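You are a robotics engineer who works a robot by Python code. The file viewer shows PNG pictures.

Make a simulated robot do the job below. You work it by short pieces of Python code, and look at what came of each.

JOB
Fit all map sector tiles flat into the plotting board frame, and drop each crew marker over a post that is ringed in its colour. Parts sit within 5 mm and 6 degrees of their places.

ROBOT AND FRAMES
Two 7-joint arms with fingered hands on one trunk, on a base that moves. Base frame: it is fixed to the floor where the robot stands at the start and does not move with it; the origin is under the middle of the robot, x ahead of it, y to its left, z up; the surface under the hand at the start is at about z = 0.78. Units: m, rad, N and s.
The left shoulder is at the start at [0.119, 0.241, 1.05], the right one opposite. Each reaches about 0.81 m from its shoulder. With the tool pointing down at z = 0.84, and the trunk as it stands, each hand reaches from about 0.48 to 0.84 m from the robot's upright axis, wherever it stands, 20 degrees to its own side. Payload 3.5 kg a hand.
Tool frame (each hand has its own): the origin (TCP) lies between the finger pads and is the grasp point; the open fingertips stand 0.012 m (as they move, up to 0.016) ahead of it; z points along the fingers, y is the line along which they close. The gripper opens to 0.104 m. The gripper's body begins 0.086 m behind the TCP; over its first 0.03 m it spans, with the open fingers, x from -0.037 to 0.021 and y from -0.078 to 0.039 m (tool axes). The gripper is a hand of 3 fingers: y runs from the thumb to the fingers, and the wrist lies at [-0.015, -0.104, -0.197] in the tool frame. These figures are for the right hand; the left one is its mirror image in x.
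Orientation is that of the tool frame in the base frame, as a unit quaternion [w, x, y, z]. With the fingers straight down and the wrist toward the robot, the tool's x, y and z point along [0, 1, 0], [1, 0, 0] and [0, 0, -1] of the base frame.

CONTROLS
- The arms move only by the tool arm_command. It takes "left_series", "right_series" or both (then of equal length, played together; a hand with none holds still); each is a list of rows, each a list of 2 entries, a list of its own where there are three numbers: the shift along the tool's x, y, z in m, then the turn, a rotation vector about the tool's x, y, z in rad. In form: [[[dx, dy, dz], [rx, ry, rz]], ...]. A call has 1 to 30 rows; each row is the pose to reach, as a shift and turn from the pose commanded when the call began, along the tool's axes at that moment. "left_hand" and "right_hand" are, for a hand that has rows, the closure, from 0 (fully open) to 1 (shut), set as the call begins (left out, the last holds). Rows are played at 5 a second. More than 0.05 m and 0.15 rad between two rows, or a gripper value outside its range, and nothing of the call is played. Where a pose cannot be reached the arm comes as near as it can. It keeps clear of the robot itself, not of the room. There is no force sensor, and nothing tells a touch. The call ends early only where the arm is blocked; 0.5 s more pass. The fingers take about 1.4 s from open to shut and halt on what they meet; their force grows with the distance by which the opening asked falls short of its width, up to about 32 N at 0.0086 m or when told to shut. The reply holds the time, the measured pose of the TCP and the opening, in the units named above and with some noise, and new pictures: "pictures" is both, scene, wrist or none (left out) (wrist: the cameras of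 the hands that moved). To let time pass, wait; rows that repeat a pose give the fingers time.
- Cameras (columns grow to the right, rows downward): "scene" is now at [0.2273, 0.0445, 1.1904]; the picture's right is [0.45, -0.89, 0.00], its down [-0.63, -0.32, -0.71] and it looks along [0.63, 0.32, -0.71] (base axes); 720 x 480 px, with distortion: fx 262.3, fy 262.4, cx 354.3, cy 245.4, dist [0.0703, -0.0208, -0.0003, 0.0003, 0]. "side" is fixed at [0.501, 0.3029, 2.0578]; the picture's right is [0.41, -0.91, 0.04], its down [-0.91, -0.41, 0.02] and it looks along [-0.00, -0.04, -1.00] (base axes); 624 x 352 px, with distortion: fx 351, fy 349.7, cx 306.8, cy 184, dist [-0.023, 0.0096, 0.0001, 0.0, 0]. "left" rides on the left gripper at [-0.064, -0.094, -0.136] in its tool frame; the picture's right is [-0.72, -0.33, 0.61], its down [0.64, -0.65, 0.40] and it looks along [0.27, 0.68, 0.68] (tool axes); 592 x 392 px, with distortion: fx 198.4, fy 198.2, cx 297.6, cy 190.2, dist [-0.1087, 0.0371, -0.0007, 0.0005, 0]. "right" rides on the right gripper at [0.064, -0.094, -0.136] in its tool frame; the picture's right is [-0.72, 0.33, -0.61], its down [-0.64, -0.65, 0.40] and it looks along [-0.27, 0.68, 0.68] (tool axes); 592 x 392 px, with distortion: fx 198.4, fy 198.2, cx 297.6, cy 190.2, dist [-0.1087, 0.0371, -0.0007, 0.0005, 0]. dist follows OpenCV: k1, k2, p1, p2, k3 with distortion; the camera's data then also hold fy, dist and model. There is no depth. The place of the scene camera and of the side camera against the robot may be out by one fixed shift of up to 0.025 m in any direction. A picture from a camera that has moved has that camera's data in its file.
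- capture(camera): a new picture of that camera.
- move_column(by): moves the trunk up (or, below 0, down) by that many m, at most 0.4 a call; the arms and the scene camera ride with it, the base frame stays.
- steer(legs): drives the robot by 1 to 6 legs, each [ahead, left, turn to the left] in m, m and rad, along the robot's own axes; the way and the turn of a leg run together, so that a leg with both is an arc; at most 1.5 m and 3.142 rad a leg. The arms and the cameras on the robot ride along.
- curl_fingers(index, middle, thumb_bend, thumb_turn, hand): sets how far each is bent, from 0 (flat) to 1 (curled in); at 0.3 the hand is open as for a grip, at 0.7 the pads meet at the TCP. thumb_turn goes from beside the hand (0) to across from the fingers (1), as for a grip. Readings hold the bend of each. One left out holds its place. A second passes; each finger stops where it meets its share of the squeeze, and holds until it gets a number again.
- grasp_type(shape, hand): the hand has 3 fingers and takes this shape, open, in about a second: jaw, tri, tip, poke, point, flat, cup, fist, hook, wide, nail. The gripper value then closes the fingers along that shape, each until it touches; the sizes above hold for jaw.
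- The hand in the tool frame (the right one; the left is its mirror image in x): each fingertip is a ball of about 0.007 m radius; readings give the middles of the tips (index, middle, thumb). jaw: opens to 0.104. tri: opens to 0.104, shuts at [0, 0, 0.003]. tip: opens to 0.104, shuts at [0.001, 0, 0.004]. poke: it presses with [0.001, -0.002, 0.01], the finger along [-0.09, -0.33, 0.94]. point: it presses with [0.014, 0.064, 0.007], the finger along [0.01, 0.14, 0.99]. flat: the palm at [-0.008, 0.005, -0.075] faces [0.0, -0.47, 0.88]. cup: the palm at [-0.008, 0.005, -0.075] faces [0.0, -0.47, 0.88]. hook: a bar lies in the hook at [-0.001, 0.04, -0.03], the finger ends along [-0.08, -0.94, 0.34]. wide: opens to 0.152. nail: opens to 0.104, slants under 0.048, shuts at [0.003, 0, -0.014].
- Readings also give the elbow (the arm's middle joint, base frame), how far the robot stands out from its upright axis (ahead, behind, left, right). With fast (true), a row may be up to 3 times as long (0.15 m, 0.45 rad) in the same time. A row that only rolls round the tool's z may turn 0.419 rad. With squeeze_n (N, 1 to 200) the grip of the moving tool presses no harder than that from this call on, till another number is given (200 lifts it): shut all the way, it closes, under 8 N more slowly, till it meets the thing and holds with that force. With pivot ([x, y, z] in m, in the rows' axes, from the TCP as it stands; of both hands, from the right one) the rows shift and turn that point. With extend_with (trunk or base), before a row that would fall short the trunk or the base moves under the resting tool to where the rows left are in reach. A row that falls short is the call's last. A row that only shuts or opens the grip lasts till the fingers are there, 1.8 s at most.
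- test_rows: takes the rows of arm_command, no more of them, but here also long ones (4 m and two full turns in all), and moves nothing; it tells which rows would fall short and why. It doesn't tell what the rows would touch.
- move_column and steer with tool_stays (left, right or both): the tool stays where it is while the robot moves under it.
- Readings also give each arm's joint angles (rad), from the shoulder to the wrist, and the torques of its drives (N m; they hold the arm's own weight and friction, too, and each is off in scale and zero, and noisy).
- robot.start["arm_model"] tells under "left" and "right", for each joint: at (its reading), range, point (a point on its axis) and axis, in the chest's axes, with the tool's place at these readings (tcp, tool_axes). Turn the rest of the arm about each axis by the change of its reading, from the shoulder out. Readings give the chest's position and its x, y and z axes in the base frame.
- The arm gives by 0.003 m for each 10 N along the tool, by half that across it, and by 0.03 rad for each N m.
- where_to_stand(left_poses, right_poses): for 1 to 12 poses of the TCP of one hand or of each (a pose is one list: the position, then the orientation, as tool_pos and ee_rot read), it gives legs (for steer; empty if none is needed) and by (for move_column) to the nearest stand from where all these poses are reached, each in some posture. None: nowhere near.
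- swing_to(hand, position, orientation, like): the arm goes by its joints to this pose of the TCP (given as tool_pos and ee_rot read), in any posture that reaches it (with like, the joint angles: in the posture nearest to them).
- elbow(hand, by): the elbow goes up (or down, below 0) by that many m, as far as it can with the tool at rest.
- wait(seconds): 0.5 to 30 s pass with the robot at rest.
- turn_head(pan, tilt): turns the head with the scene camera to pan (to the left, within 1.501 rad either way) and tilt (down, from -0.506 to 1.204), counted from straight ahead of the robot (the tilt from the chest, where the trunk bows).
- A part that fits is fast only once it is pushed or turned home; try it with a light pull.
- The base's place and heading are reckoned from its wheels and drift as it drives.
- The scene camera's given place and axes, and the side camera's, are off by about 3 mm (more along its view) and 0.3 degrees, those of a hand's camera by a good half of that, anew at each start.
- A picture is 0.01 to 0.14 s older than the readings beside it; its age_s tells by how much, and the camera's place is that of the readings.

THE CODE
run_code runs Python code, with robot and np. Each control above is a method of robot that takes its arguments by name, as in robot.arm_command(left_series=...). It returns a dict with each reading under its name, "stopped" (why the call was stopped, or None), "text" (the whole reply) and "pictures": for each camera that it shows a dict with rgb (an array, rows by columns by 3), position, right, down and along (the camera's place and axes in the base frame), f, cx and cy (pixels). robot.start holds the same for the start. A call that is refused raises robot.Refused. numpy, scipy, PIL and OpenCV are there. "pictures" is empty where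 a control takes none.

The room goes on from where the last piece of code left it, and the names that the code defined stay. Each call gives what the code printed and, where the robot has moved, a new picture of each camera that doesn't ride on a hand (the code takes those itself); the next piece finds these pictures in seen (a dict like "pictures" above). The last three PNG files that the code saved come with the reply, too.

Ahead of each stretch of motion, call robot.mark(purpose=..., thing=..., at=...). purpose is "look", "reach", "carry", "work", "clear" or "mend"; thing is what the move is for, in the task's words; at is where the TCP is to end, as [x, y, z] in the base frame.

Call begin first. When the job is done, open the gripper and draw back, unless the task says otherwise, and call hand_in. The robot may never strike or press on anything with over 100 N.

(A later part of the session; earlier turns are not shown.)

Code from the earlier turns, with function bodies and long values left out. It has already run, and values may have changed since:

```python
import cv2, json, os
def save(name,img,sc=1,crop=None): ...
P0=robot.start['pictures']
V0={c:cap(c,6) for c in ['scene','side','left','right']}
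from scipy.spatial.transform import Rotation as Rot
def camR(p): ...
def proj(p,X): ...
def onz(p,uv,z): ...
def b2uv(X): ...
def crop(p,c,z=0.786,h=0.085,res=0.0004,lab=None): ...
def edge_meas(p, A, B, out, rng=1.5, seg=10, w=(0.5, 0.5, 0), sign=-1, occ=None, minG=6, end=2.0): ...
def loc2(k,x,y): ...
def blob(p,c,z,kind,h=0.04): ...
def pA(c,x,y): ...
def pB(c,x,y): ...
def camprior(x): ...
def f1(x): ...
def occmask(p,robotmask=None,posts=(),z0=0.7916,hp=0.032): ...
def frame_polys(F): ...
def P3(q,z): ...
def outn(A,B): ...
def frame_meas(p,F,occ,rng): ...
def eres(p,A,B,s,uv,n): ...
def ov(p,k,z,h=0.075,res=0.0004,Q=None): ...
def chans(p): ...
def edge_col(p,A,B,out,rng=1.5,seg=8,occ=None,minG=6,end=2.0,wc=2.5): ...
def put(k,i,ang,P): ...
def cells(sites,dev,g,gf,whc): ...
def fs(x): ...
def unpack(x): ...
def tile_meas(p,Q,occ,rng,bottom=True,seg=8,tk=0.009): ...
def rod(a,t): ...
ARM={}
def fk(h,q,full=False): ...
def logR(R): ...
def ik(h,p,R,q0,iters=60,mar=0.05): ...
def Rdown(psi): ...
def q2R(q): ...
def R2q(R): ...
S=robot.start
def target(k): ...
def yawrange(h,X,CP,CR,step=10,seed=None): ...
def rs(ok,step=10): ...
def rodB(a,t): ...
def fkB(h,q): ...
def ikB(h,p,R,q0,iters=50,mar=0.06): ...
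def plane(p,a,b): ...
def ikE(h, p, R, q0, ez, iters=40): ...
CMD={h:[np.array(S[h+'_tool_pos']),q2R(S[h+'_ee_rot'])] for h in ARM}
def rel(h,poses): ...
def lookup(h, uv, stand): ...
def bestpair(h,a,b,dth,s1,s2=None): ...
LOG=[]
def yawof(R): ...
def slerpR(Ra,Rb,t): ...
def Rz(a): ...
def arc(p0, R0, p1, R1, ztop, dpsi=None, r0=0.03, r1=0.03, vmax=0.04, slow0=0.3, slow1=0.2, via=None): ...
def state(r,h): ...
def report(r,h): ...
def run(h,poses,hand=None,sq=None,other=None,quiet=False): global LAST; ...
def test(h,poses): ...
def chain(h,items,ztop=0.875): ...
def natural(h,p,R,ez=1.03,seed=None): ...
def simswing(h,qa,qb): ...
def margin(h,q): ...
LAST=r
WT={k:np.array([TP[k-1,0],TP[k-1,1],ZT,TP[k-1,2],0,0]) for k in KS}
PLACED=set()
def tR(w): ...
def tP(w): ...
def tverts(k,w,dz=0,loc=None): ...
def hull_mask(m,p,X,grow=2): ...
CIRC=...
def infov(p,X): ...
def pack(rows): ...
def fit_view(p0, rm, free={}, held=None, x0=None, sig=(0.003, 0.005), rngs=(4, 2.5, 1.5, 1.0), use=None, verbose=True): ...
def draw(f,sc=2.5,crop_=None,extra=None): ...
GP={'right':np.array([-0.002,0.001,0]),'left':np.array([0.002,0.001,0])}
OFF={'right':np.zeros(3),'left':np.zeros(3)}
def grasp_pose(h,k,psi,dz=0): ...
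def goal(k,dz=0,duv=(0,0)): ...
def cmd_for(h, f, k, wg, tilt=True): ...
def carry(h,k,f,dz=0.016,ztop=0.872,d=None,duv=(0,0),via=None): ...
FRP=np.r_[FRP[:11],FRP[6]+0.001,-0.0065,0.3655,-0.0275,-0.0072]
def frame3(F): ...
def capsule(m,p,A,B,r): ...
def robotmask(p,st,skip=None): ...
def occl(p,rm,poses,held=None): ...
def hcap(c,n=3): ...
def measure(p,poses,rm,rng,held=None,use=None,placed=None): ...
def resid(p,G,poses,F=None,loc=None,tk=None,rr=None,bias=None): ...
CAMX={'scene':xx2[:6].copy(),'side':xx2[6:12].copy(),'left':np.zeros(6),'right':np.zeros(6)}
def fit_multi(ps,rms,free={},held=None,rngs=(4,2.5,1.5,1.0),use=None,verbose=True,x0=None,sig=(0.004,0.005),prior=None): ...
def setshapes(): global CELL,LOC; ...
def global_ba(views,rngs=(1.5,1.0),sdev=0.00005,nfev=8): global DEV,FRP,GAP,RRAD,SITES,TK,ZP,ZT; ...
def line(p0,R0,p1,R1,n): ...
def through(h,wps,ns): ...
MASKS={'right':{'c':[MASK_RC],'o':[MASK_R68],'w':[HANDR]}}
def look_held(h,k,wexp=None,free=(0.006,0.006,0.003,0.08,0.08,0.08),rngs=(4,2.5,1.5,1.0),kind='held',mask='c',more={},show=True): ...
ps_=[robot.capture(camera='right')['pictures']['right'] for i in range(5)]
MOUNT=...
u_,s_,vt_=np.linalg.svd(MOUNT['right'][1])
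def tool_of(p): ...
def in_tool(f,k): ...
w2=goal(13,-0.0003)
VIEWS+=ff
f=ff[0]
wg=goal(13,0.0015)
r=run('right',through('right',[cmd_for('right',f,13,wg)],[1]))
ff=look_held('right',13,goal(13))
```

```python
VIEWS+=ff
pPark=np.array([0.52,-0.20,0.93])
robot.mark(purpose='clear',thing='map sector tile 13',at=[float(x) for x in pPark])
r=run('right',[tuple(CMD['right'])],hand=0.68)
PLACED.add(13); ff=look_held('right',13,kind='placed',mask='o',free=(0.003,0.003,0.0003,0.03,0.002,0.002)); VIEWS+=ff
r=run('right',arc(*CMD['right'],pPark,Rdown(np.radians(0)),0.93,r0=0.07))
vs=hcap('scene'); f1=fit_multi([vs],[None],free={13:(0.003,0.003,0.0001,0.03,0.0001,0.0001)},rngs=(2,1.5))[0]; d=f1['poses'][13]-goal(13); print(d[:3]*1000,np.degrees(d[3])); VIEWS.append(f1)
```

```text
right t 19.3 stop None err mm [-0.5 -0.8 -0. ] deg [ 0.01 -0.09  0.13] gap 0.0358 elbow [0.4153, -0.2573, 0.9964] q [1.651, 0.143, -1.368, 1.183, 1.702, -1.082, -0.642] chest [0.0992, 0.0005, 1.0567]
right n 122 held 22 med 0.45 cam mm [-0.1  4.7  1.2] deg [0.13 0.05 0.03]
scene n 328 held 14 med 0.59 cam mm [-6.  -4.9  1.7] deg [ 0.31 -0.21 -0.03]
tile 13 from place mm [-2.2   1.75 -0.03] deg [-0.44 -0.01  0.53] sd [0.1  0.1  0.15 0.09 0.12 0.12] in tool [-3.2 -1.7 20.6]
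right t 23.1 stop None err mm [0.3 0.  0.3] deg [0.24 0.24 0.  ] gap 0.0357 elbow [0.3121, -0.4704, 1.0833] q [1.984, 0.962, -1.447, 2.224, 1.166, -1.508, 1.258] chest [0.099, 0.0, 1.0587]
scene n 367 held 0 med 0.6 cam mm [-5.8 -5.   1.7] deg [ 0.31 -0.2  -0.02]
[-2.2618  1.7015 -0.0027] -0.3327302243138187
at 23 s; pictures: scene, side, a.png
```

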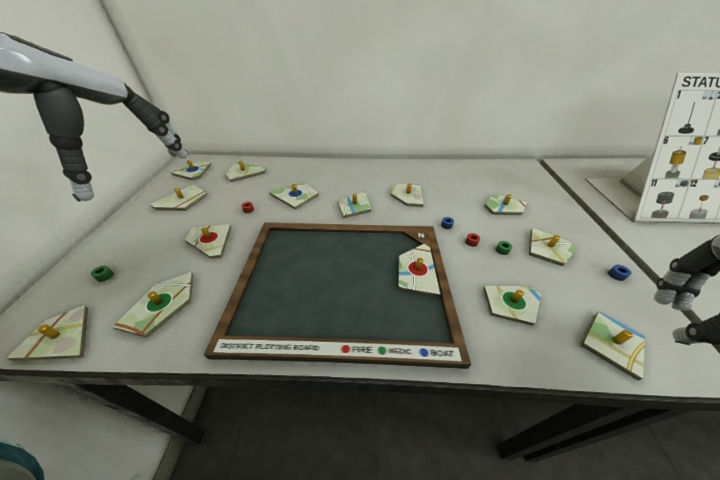

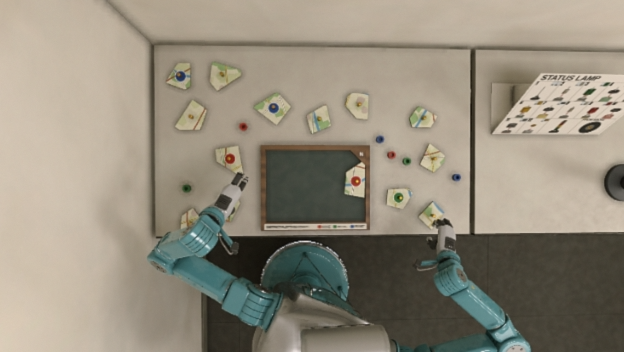

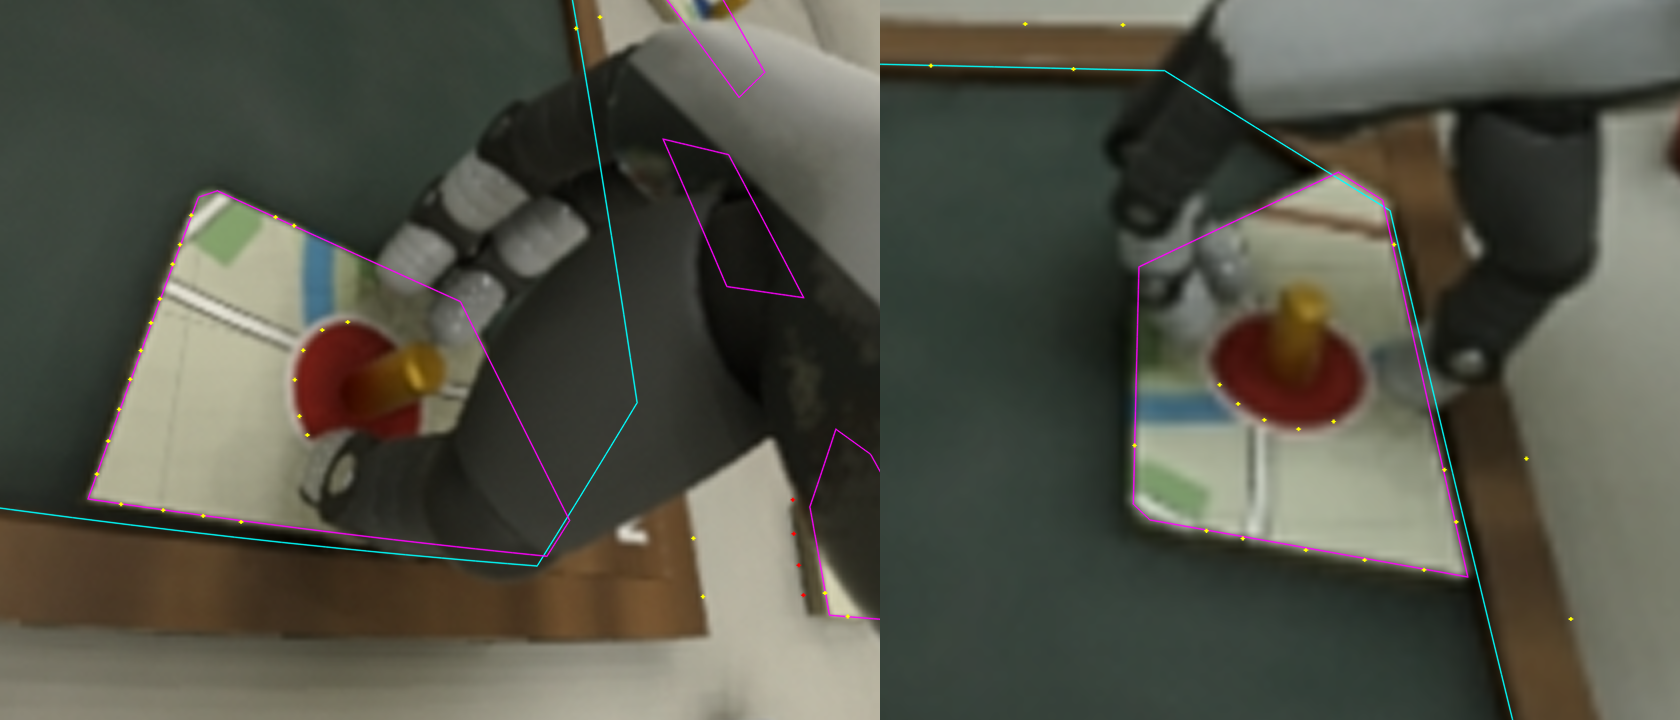

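```python
WT[13]=f1['poses'][13]
Lm=cv2.warpAffine(V0['left']['f32'],np.array([[-1,0,595.2],[0,1,0]],np.float32),(592,392),flags=cv2.INTER_CUBIC)
Rr=V0['right']['f32']
def big(im): return cv2.resize(np.clip(255*(np.clip(im,0,255)/255)**0.7,0,255).astype(np.uint8)[130:330,230:430],None,fx=4.5,fy=4.5,interpolation=cv2.INTER_CUBIC)
a,b=big(Lm),big(Rr)
pt,Rt=tool_of(V0['right'])
for im in (a,b):
    for t_ in [[0.006,0.0585,0.003],[-0.011,0.0587,0.004],[0,-0.059,0.002]]:
        X=pt+Rt@t_; d=X-V0['right']['position']; d/=np.linalg.norm(d); e1=np.cross(d,[0,0,1]); e1/=np.linalg.norm(e1); e2=np.cross(d,e1)
        uv=proj(V0['right'],X+0.007*(CIRC[:,:1]*e1+CIRC[:,1:2]*e2)); cv2.polylines(im,[(((uv-[230,130]+.5)*4.5-.5)*16).round().astype(np.int32)],True,(255,0,0),1,cv2.LINE_AA,4)
save('a.png',np.hstack([a,b])); c=np.stack([a[...,1],b[...,1],b[...,1]],-1); save('b.png',c)
```

```text
at 23 s; pictures: a.png, b.png
```

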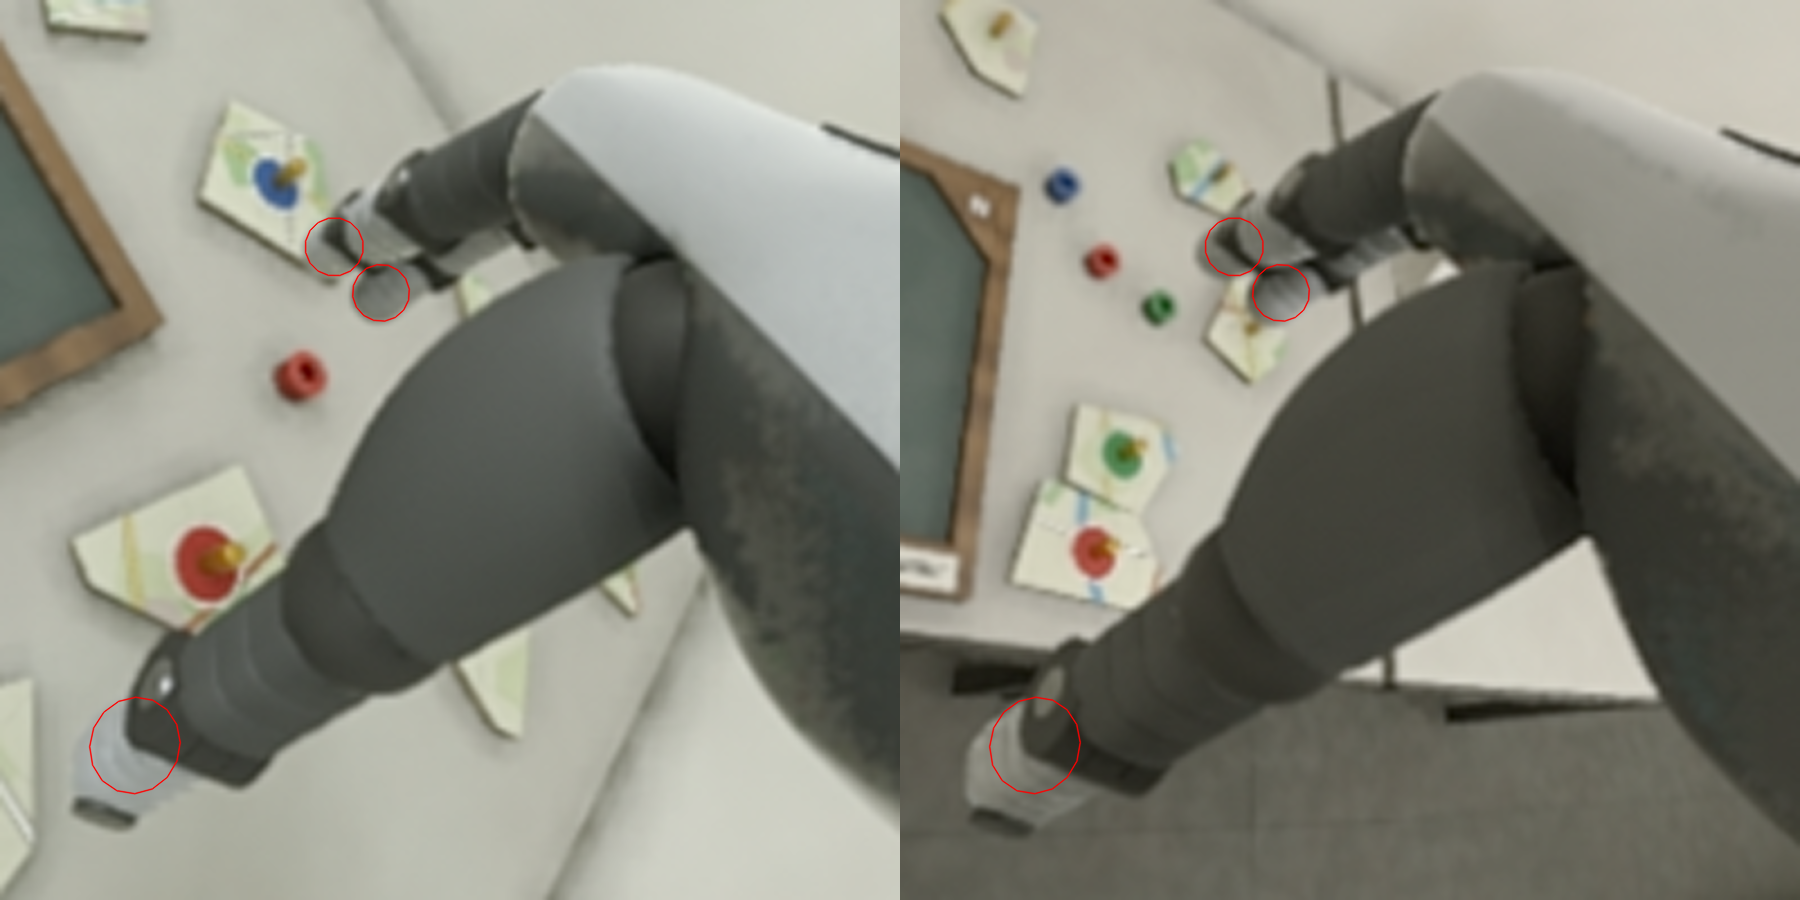

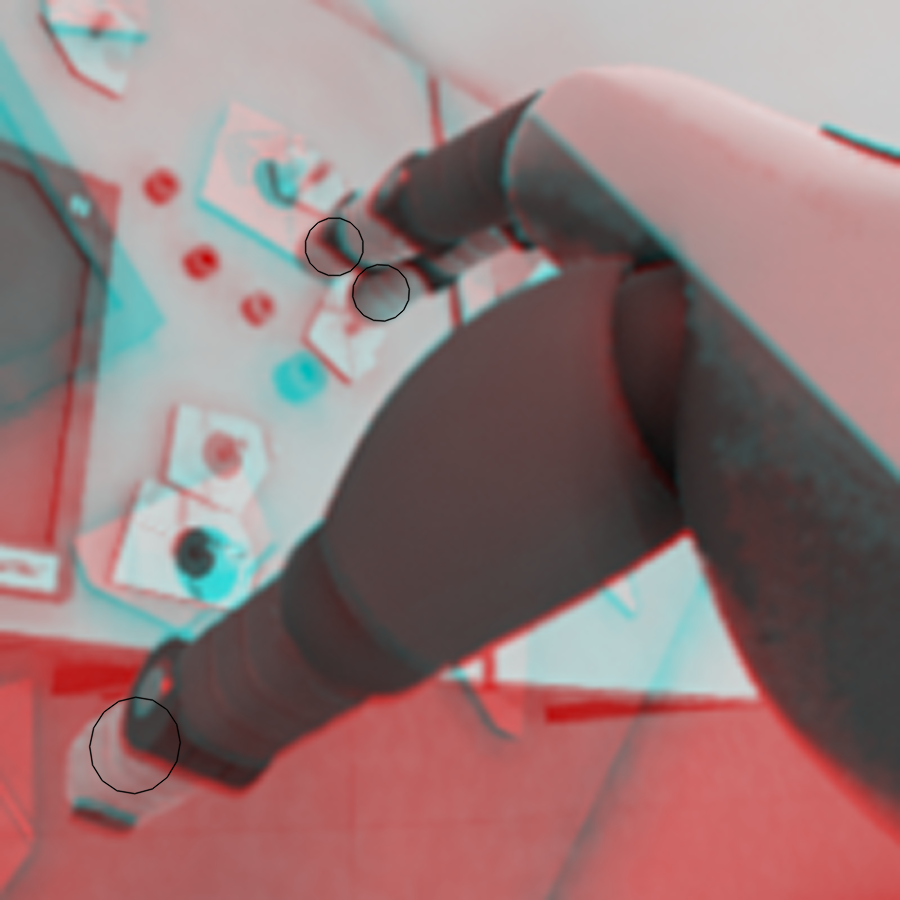

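```python
def scan(h,k,ys,d=None,ezs=(1.0,1.07),zt=0.875):
    d=(FRP[2]-WT[k][3]+np.pi)%(2*np.pi)-np.pi if d is None else d
    a=tP(WT[k]); b=tP(goal(k)); bx=np.array(LAST['robot x, y, heading'])
    for y in ys:
        out=[]
        for ez in ezs:
            q=None; ms=[]
            for t,z in [(0,zt),(0,0.81),(0,zt),(0.25,zt),(0.5,zt),(0.75,zt),(1,zt),(1,0.818)]:
                X=a+(b-a)*t; X[2]=z; X,Rr=to_robot(X,Rdown(np.radians(y)+d*t)); q,ne=natural(h,X,Rr,ez,seed=q); m=margin(h,q); ms.append((m[0] if ne<1e-3 else -9,m[1],t,q[3]))
            m=min(ms); out.append(f'ez{ez}: {m[0]:.2f} j{m[1]} t{m[2]} q4min {min(x[3] for x in ms):.2f}')
        print(k,h,y,round(y+np.degrees(d)),' | '.join(out))
STAND=np.zeros(3)  # world pose of the base
def to_robot(X,R): return Rz(-STAND[2])@(X-np.r_[STAND[:2],0]),Rz(-STAND[2])@R
scan('left',4,(-40,-30,-20,-10)); scan('left',9,(-10,10,30,50,70)); scan('left',3,(10,30,50)); scan('left',8,(-60,-40,-20)); scan('left',5,(-50,-40,-30))
```

```text
4 left -40 -3 ez1.0: -9.00 j4 t0 q4min 0.25 | ez1.07: -9.00 j4 t0 q4min 0.25
4 left -30 7 ez1.0: 0.00 j6 t1 q4min 0.59 | ez1.07: -0.11 j5 t0 q4min 0.59
4 left -20 17 ez1.0: -0.11 j6 t1 q4min 0.81 | ez1.07: 0.11 j6 t1 q4min 0.81
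4 left -10 27 ez1.0: -0.20 j6 t1 q4min 0.96 | ez1.07: 0.02 j6 t1 q4min 0.96
9 left -10 -88 ez1.0: 0.16 j4 t0 q4min 1.14 | ez1.07: 0.16 j4 t0 q4min 1.14
9 left 10 -68 ez1.0: 0.02 j4 t0 q4min 1.39 | ez1.07: 0.02 j4 t0 q4min 1.39
9 left 30 -48 ez1.0: -0.09 j4 t0 q4min 1.58 | ez1.07: -0.09 j4 t0 q4min 1.58
9 left 50 -28 ez1.0: -0.16 j4 t0 q4min 1.72 | ez1.07: -0.16 j4 t0 q4min 1.72
9 left 70 -8 ez1.0: -1.96 j3 t1 q4min 1.78 | ez1.07: -0.15 j4 t0 q4min 1.78
3 left 10 -47 ez1.0: 0.63 j6 t0 q4min 0.67 | ez1.07: 0.01 j3 t0 q4min 0.67
3 left 30 -27 ez1.0: 0.62 j4 t1 q4min 0.95 | ez1.07: 0.19 j3 t0 q4min 0.95
3 left 50 -7 ez1.0: 0.53 j4 t1 q4min 1.06 | ez1.07: 0.27 j3 t0 q4min 1.05
8 left -60 20 ez1.0: -9.00 j1 t0.75 q4min 1.32 | ez1.07: -0.23 j3 t0 q4min 1.32
8 left -40 40 ez1.0: -0.21 j1 t0 q4min 1.53 | ez1.07: 0.36 j4 t0.75 q4min 1.53
8 left -20 60 ez1.0: -1.83 j3 t1 q4min 1.72 | ez1.07: 0.18 j6 t1 q4min 1.72
5 left -50 13 ez1.0: 0.18 j6 t1 q4min 0.59 | ez1.07: -0.11 j5 t0 q4min 0.59
5 left -40 23 ez1.0: 0.06 j6 t1 q4min 0.82 | ez1.07: 0.28 j6 t1 q4min 0.82
5 left -30 33 ez1.0: -0.05 j6 t1 q4min 0.98 | ez1.07: 0.17 j6 t1 q4min 0.98
at 23 s; pictures: none, as the robot has not moved
```

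```python
psi=np.radians(25); OFF['left']=np.array([0.001,-0.001,0.0]); GP['left']=np.array([0.0015,0,0])
pH,RH=grasp_pose('left',3,psi,0.10); q,ne=natural('left',pH,RH,1.01); print(q,ne); simswing('left',np.array(LAST['left_joint angles']),q)
robot.mark(purpose='reach',thing='map sector tile 3 (north edge)',at=[float(x) for x in grasp_pose('left',3,psi)[0]])
r=robot.swing_to(hand='left',position=[float(x) for x in pH],orientation=[float(x) for x in R2q(RH)],like=[float(x) for x in q]); LAST=r; CMD['left']=[pH,RH]; report(r,'left')
def look_tile(h,k,mask='o',sd=0.002,store=True):
    v=hcap(h); vs=hcap('scene',2); ff=fit_multi([v,vs],[MASKS[h][mask],None],free={k:[sd,sd,0.0001,0.03,1e-4,1e-4]},rngs=(5,3,1.5,1.0))
    d=ff[0]['poses'][k]-WT[k]; WT[k]=ff[0]['poses'][k]; CAMX[h]=ff[0]['x'].copy(); CAMX['scene']=ff[1]['x'].copy()
    if store: VIEWS.extend(ff)
    print('tile update mm',(d[:2]*1000).round(1),round(np.degrees(d[3]),2),'post in tool',(in_tool(ff[0],k)[0]*1000).round(1),'tool - cmd',((tool_of(ff[0]['p'])[0]-CMD[h][0])*1000).round(1))
    save('a.png',draw(ff[0],2.5)); return ff
ff=look_tile('left',3,'w')
```

```text
[ 1.2984  1.1838 -0.2808  0.8969  0.966  -1.3517 -0.1295] 7.332195728151324e-07
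0.0 tcp [-0.23   0.519  1.021] wrist [-0.287  0.431  1.218] elbow [-0.437  0.342  0.999]
0.17 tcp [-0.246  0.579  1.028] wrist [-0.322  0.484  1.216] elbow [-0.429  0.354  0.993]
0.33 tcp [-0.271  0.638  1.022] wrist [-0.354  0.536  1.203] elbow [-0.419  0.369  0.989]
0.5 tcp [-0.301  0.692  1.002] wrist [-0.38   0.584  1.182] elbow [-0.408  0.384  0.988]
0.67 tcp [-0.336  0.737  0.974] wrist [-0.401  0.625  1.156] elbow [-0.397  0.399  0.992]
0.83 tcp [-0.375  0.77   0.941] wrist [-0.419  0.659  1.13 ] elbow [-0.385  0.414  0.999]
1.0 tcp [-0.421  0.788  0.91 ] wrist [-0.435  0.683  1.107] elbow [-0.374  0.428  1.01 ]
left t 25.8 stop None err mm [ 0.5 -0.7  0.1] deg [-0.19  0.12 -0.09] gap 0.1037 elbow [0.2413, 0.514, 1.0062] q [1.288, 1.164, -0.22, 0.895, 0.923, -1.375, -0.145] chest [0.1012, -0.0004, 1.0538]
left n 125 held 0 med 0.7 cam mm [-1.8  2.6 -2. ] deg [-0.17 -0.15  0.12]
scene n 368 held 0 med 0.56 cam mm [-6.  -4.9  1.7] deg [ 0.31 -0.2  -0.02]
tile update mm [0.4 0.2] 0.04 post in tool [  0.6   0.3 117.8] tool - cmd [-1.5  2.  -1.3]
at 26 s; pictures: scene, side, a.png
```

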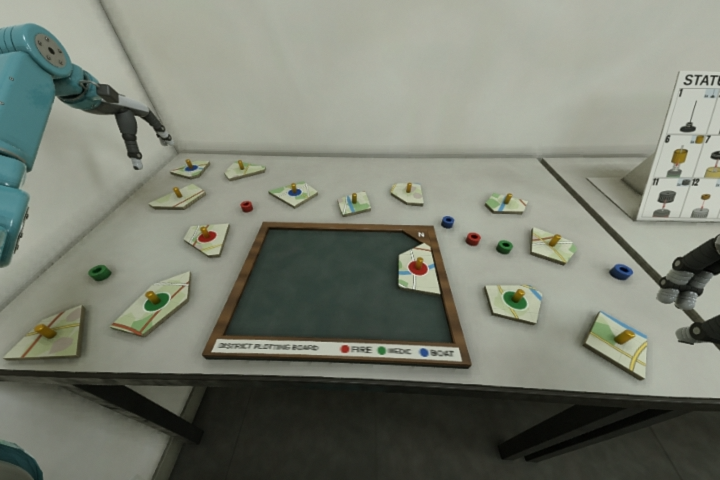

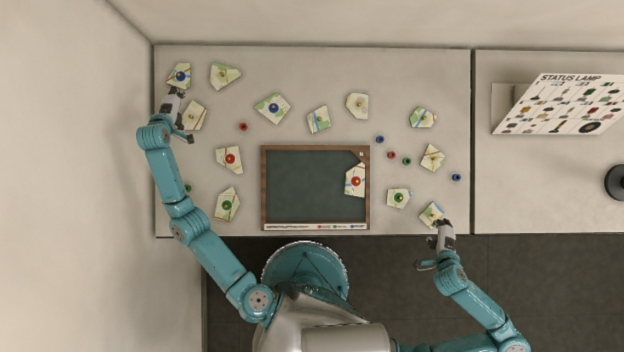

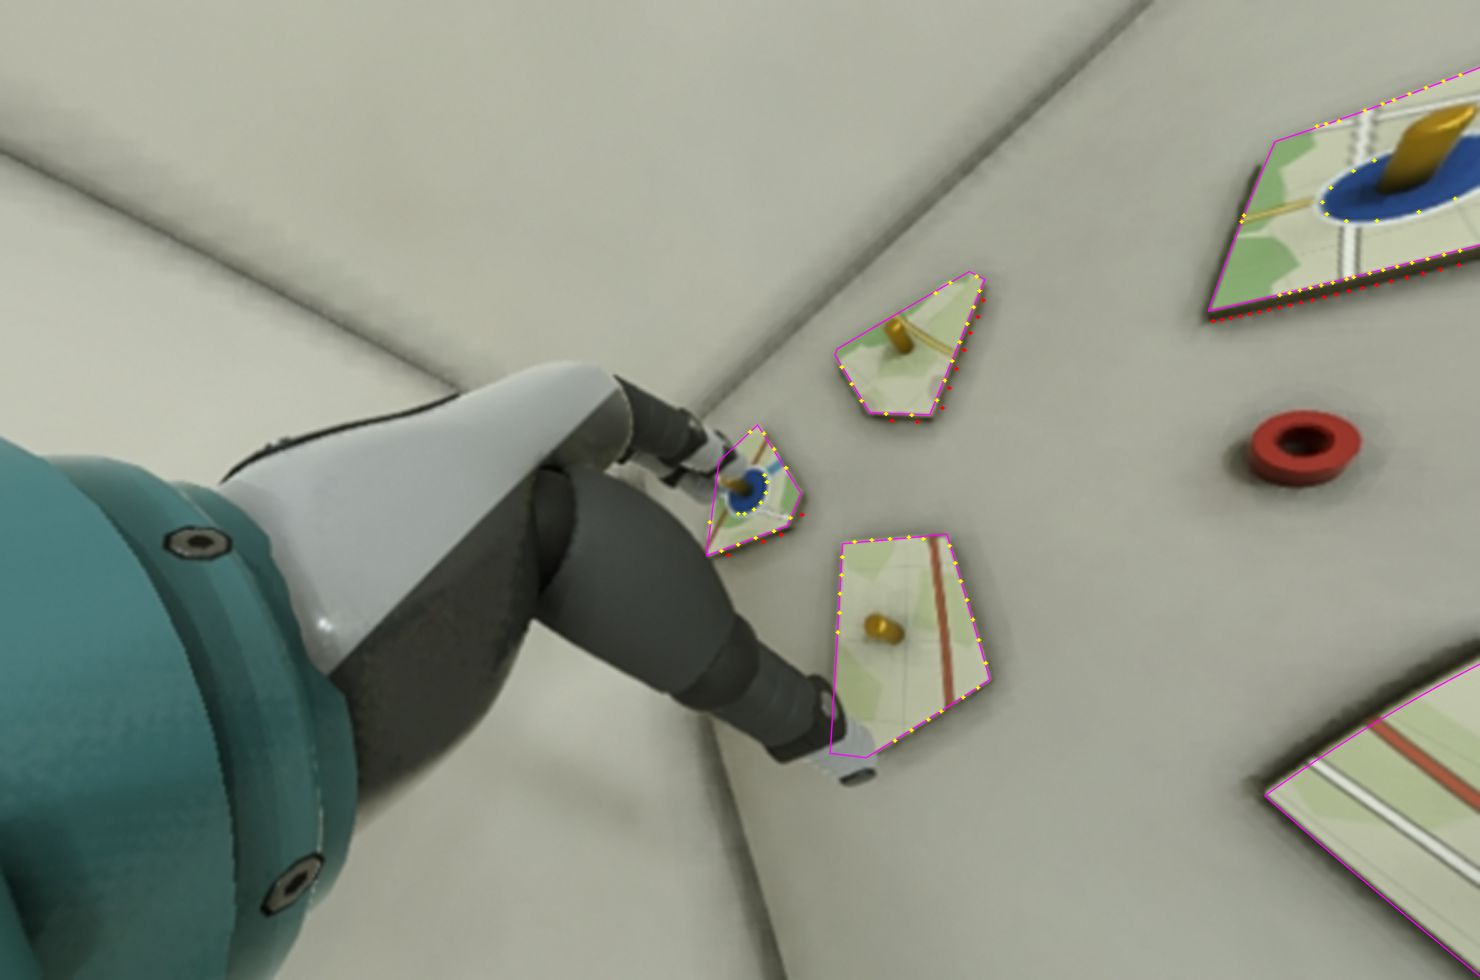

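```python
GP={'left':np.array([0.0012,-0.0005,0.020]),'right':np.array([-0.0012,-0.0018,0.020])}
def to_grasp(h,ff,k,dz=0):
    pw,Rw=tool_of(ff[0]['p']); pc,Rc=CMD[h]; Rn=Rdown(yawof(Rc)); Rw2=Rn@Rc.T@Rw
    return pc+(tP(WT[k])+[0,0,dz]-Rw2@GP[h]-pw),Rn
p,R=to_grasp('left',ff,3); r=run('left',arc(*CMD['left'],p,R,0,vmax=0.022,slow1=0.15),hand=0.72)
ff=look_tile('left',3,'o')
```

```text
left t 27.8 stop None err mm [-1.3 -0.7  0.1] deg [-0.13  0.22 -0.09] gap 0.0289 elbow [0.2185, 0.5171, 0.9698] q [0.956, 1.166, -0.178, 0.923, 1.051, -1.134, -0.105] chest [0.1012, -0.0008, 1.0551]
left n 64 held 0 med 0.93 cam mm [-2.6  2.2  1.1] deg [-0.1   0.21 -0.09]
scene n 366 held 0 med 0.59 cam mm [-5.8 -5.   1.7] deg [ 0.31 -0.2  -0.02]
tile update mm [-0.7 -0.2] 0.13 post in tool [ 1.1  1.3 23.1] tool - cmd [-3.5  1.8  1.9]
at 28 s; pictures: scene, side, a.png
```

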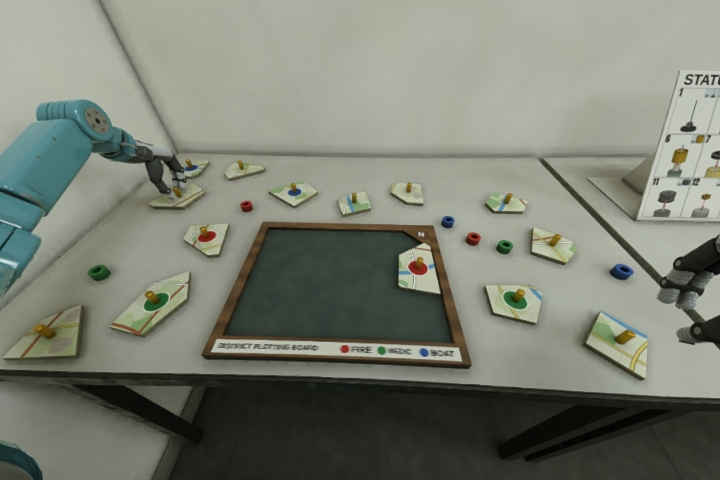

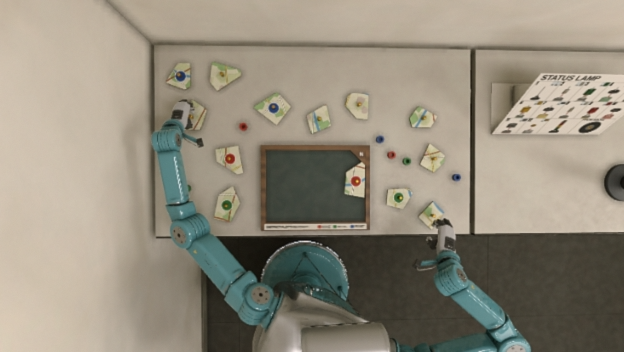

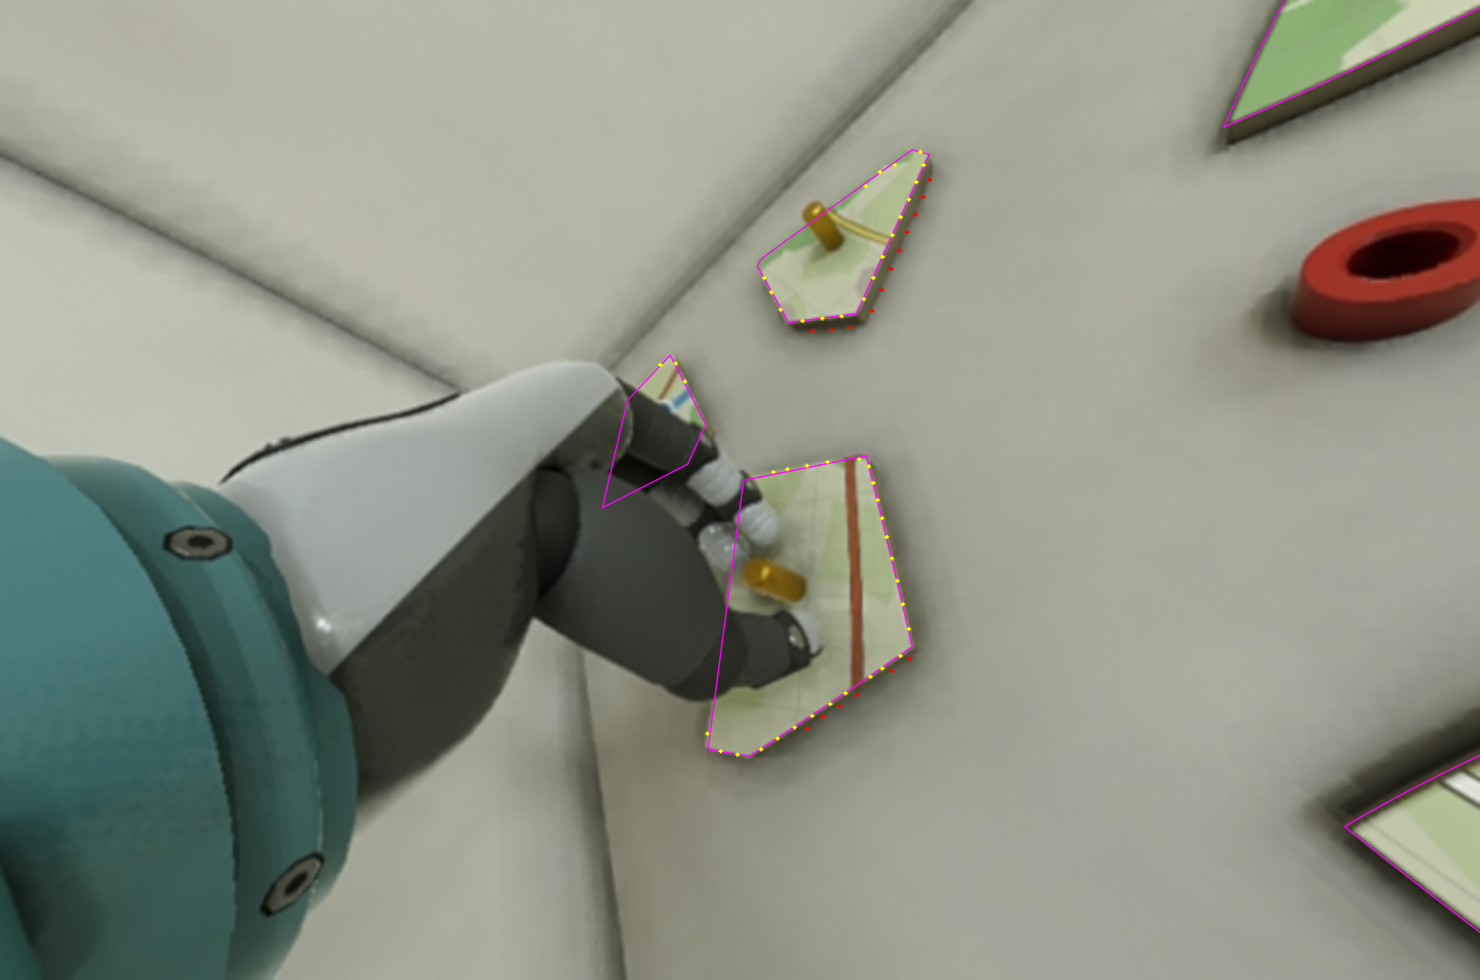

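```python
p,R=CMD['left']; p2=p+R@np.array([0,0.001,0.002])
r=run('left',[(p2,R)]*3,hand=0.945,sq=14); print(r['left_fingertips'],r['left_bend'])
w0=WT[3].copy(); ff=look_held('left',3,free=(0.003,0.003,0.0003,0.05,0.01,0.01),kind='table'); d=WT[3]-w0; print('moved',d[:3]*1000,np.degrees(d[3:]))
save('b.png',ff[0]['p']['rgb'],8,(250,180,370,290))
```

```text
left t 28.9 stop None err mm [-1.3 -1.  -0. ] deg [-0.04  0.16  0.  ] gap 0.0077 elbow [0.2188, 0.5138, 0.9696] q [0.963, 1.159, -0.18, 0.915, 1.047, -1.131, -0.112] chest [0.1013, -0.0008, 1.0551]
[[-0.0062, 0.008, 0.0026], [0.0106, 0.0107, 0.0042], [-0.0005, -0.0087, 0.0022]] [0.7, 0.67, 0.67, 1.0]
left n 67 held 30 med 0.64 cam mm [-2.3  2.   0.8] deg [-0.26  0.01 -0.35]
scene n 358 held 10 med 0.63 cam mm [-6.  -5.   1.7] deg [ 0.32 -0.2  -0.02]
tile 3 from place mm [-428.01  149.04   -7.91] deg [56.75  1.39  0.59] sd [0.34 0.37 0.3  0.14 0.21 0.21] in tool [ 2.3 -1.2 20.1]
moved [-1.8126 -0.9624  0.4493] [-0.5566  1.3909  0.5925]
at 29 s; pictures: scene, side, a.png, b.png
```

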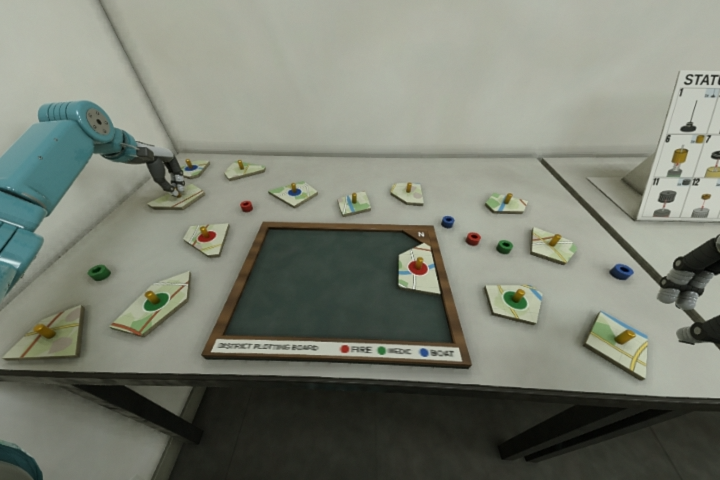

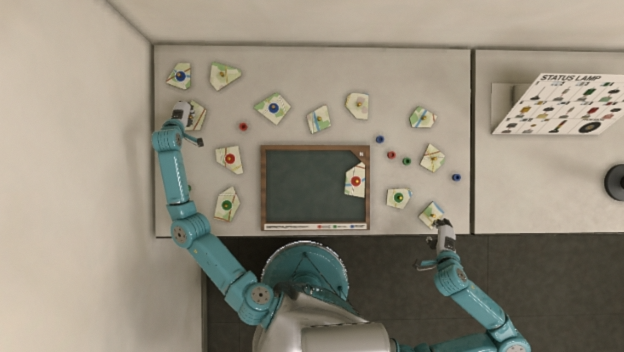

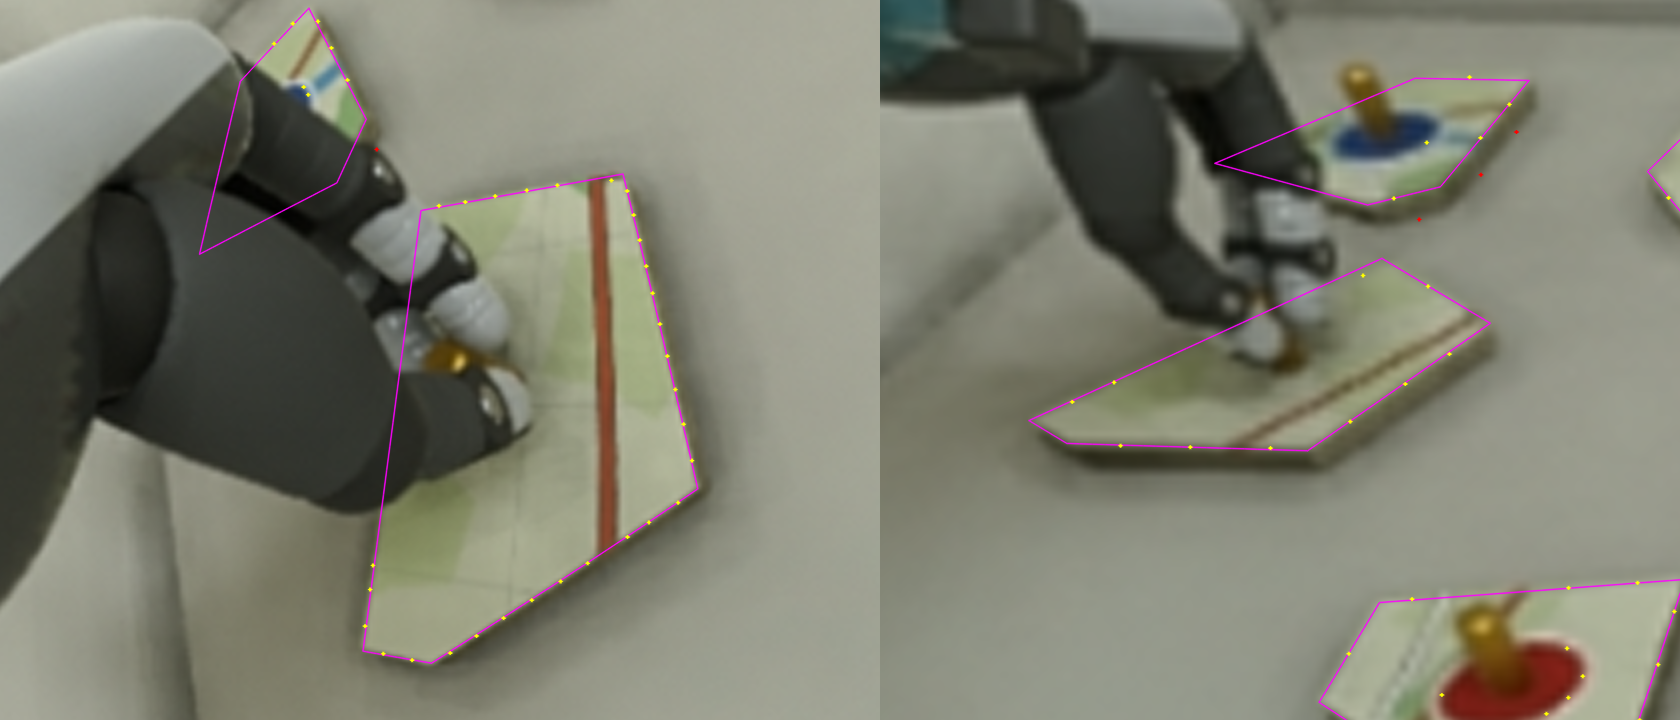

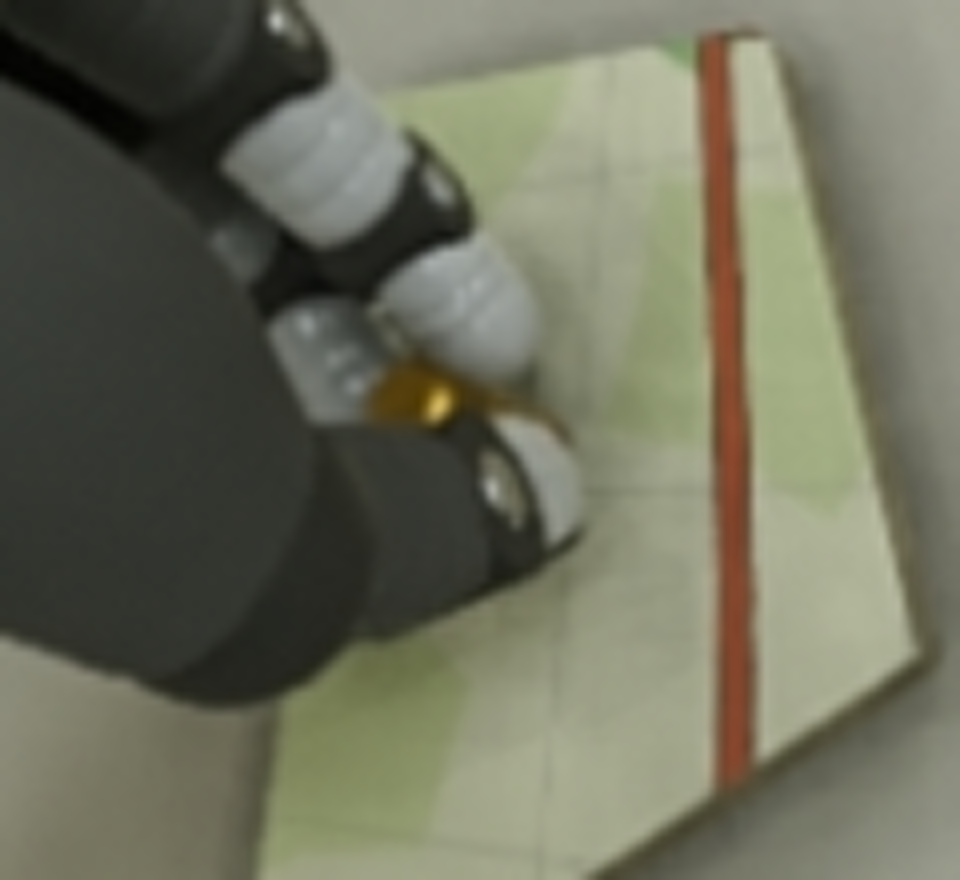

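```python
VIEWS+=ff; GP['left']=np.array([0.002,-0.001,0.0205])
wg,path=carry('left',3,ff[0],dz=0.015,ztop=0.868,duv=(0,-0.001)); print(len(path),test('left',path))
robot.mark(purpose='carry',thing='map sector tile 3',at=[float(x) for x in path[-1][0]-[0,0,0.015]])
r=run('left',path); print(r['left_fingertips']); ff=look_held('left',3,wg,rngs=(7,4,2,1.2,1.0))
def tiltin(f,k):
    t,R,_,Rw=in_tool(f,k); return np.degrees([R[0,2],R[1,2]]).round(2)
print(tiltin(ff[0],3))
```

```text
16 every row is in reach
left t 32.6 stop None err mm [-2.   1.2  1.1] deg [ 0.16 -0.04  0.06] gap 0.0065 elbow [0.2855, 0.4489, 0.9069] q [1.025, 0.808, -0.475, 1.873, 1.066, -1.442, 0.072] chest [0.1013, -0.0008, 1.0551]
[[-0.0055, 0.0101, 0.0037], [0.0105, 0.0106, 0.0038], [0.0003, -0.0111, 0.0026]]
left n 167 held 2 med 0.82 cam mm [-1.7  1.   0.8] deg [ 0.02  0.01 -0.01]
scene n 242 held 0 med 0.55 cam mm [-5.9 -5.1  1.7] deg [ 0.32 -0.19 -0.01]
tile 3 from place mm [ 1.55 -0.24 15.1 ] deg [-7.08  0.79  0.65] sd [2.93 5.51 2.98 1.38 4.63 4.58] in tool [ 2.8 -1.6 19.4]
[-0.86  0.02]
at 33 s; pictures: scene, side, a.png
```

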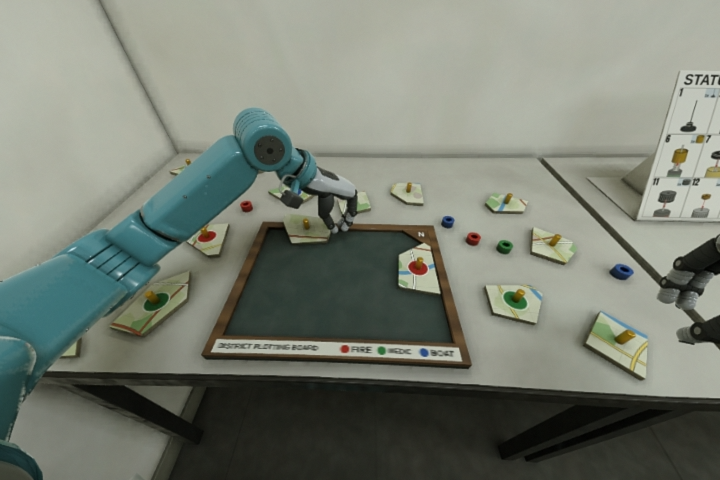

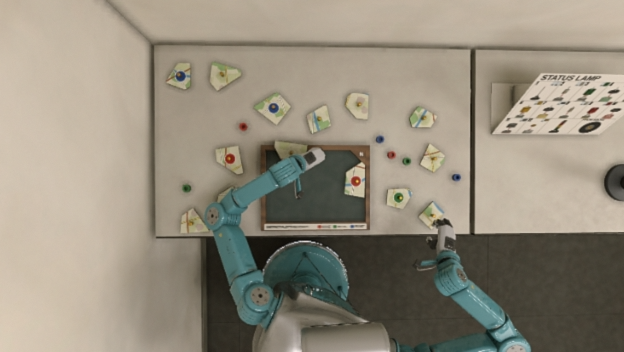

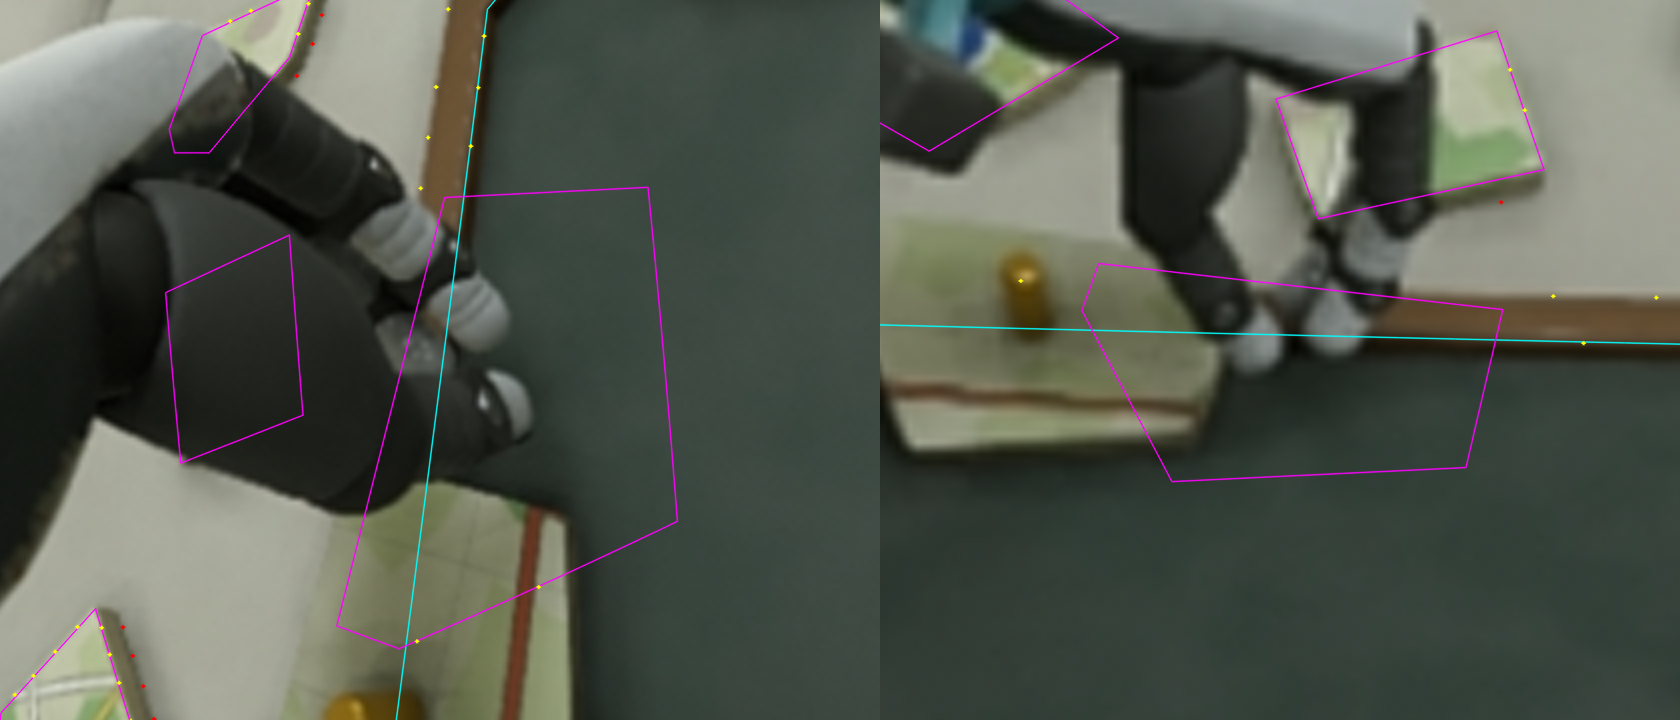

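```python
ps=ff[1]['p']; b=onz(ps,np.array([306.0,227.0]),0.803); print(b2uv(b))
WT[3]=np.array([*b2uv(b),0.804,FRP[2]+np.radians(5),np.radians(7),0])
sc_=crop(ps,WT[3][:2],0.803,0.09,0.00025); Q=b2uv(tverts(3,WT[3])); c=WT[3][:2]
cv2.polylines(sc_,[np.stack([(Q[:,0]-c[0]+.09)/.00025,(c[1]+.09-Q[:,1])/.00025],1).round().astype(np.int32)],True,(255,0,255),1)
save('b.png',np.hstack([sc_,crop(ff[0]['p'],c,0.803,0.09,0.00025)])); save('a.png',ff[0]['p']['rgb'],2.5)
```

```text
[-0.0737  0.6658]
at 33 s; pictures: b.png, a.png
```

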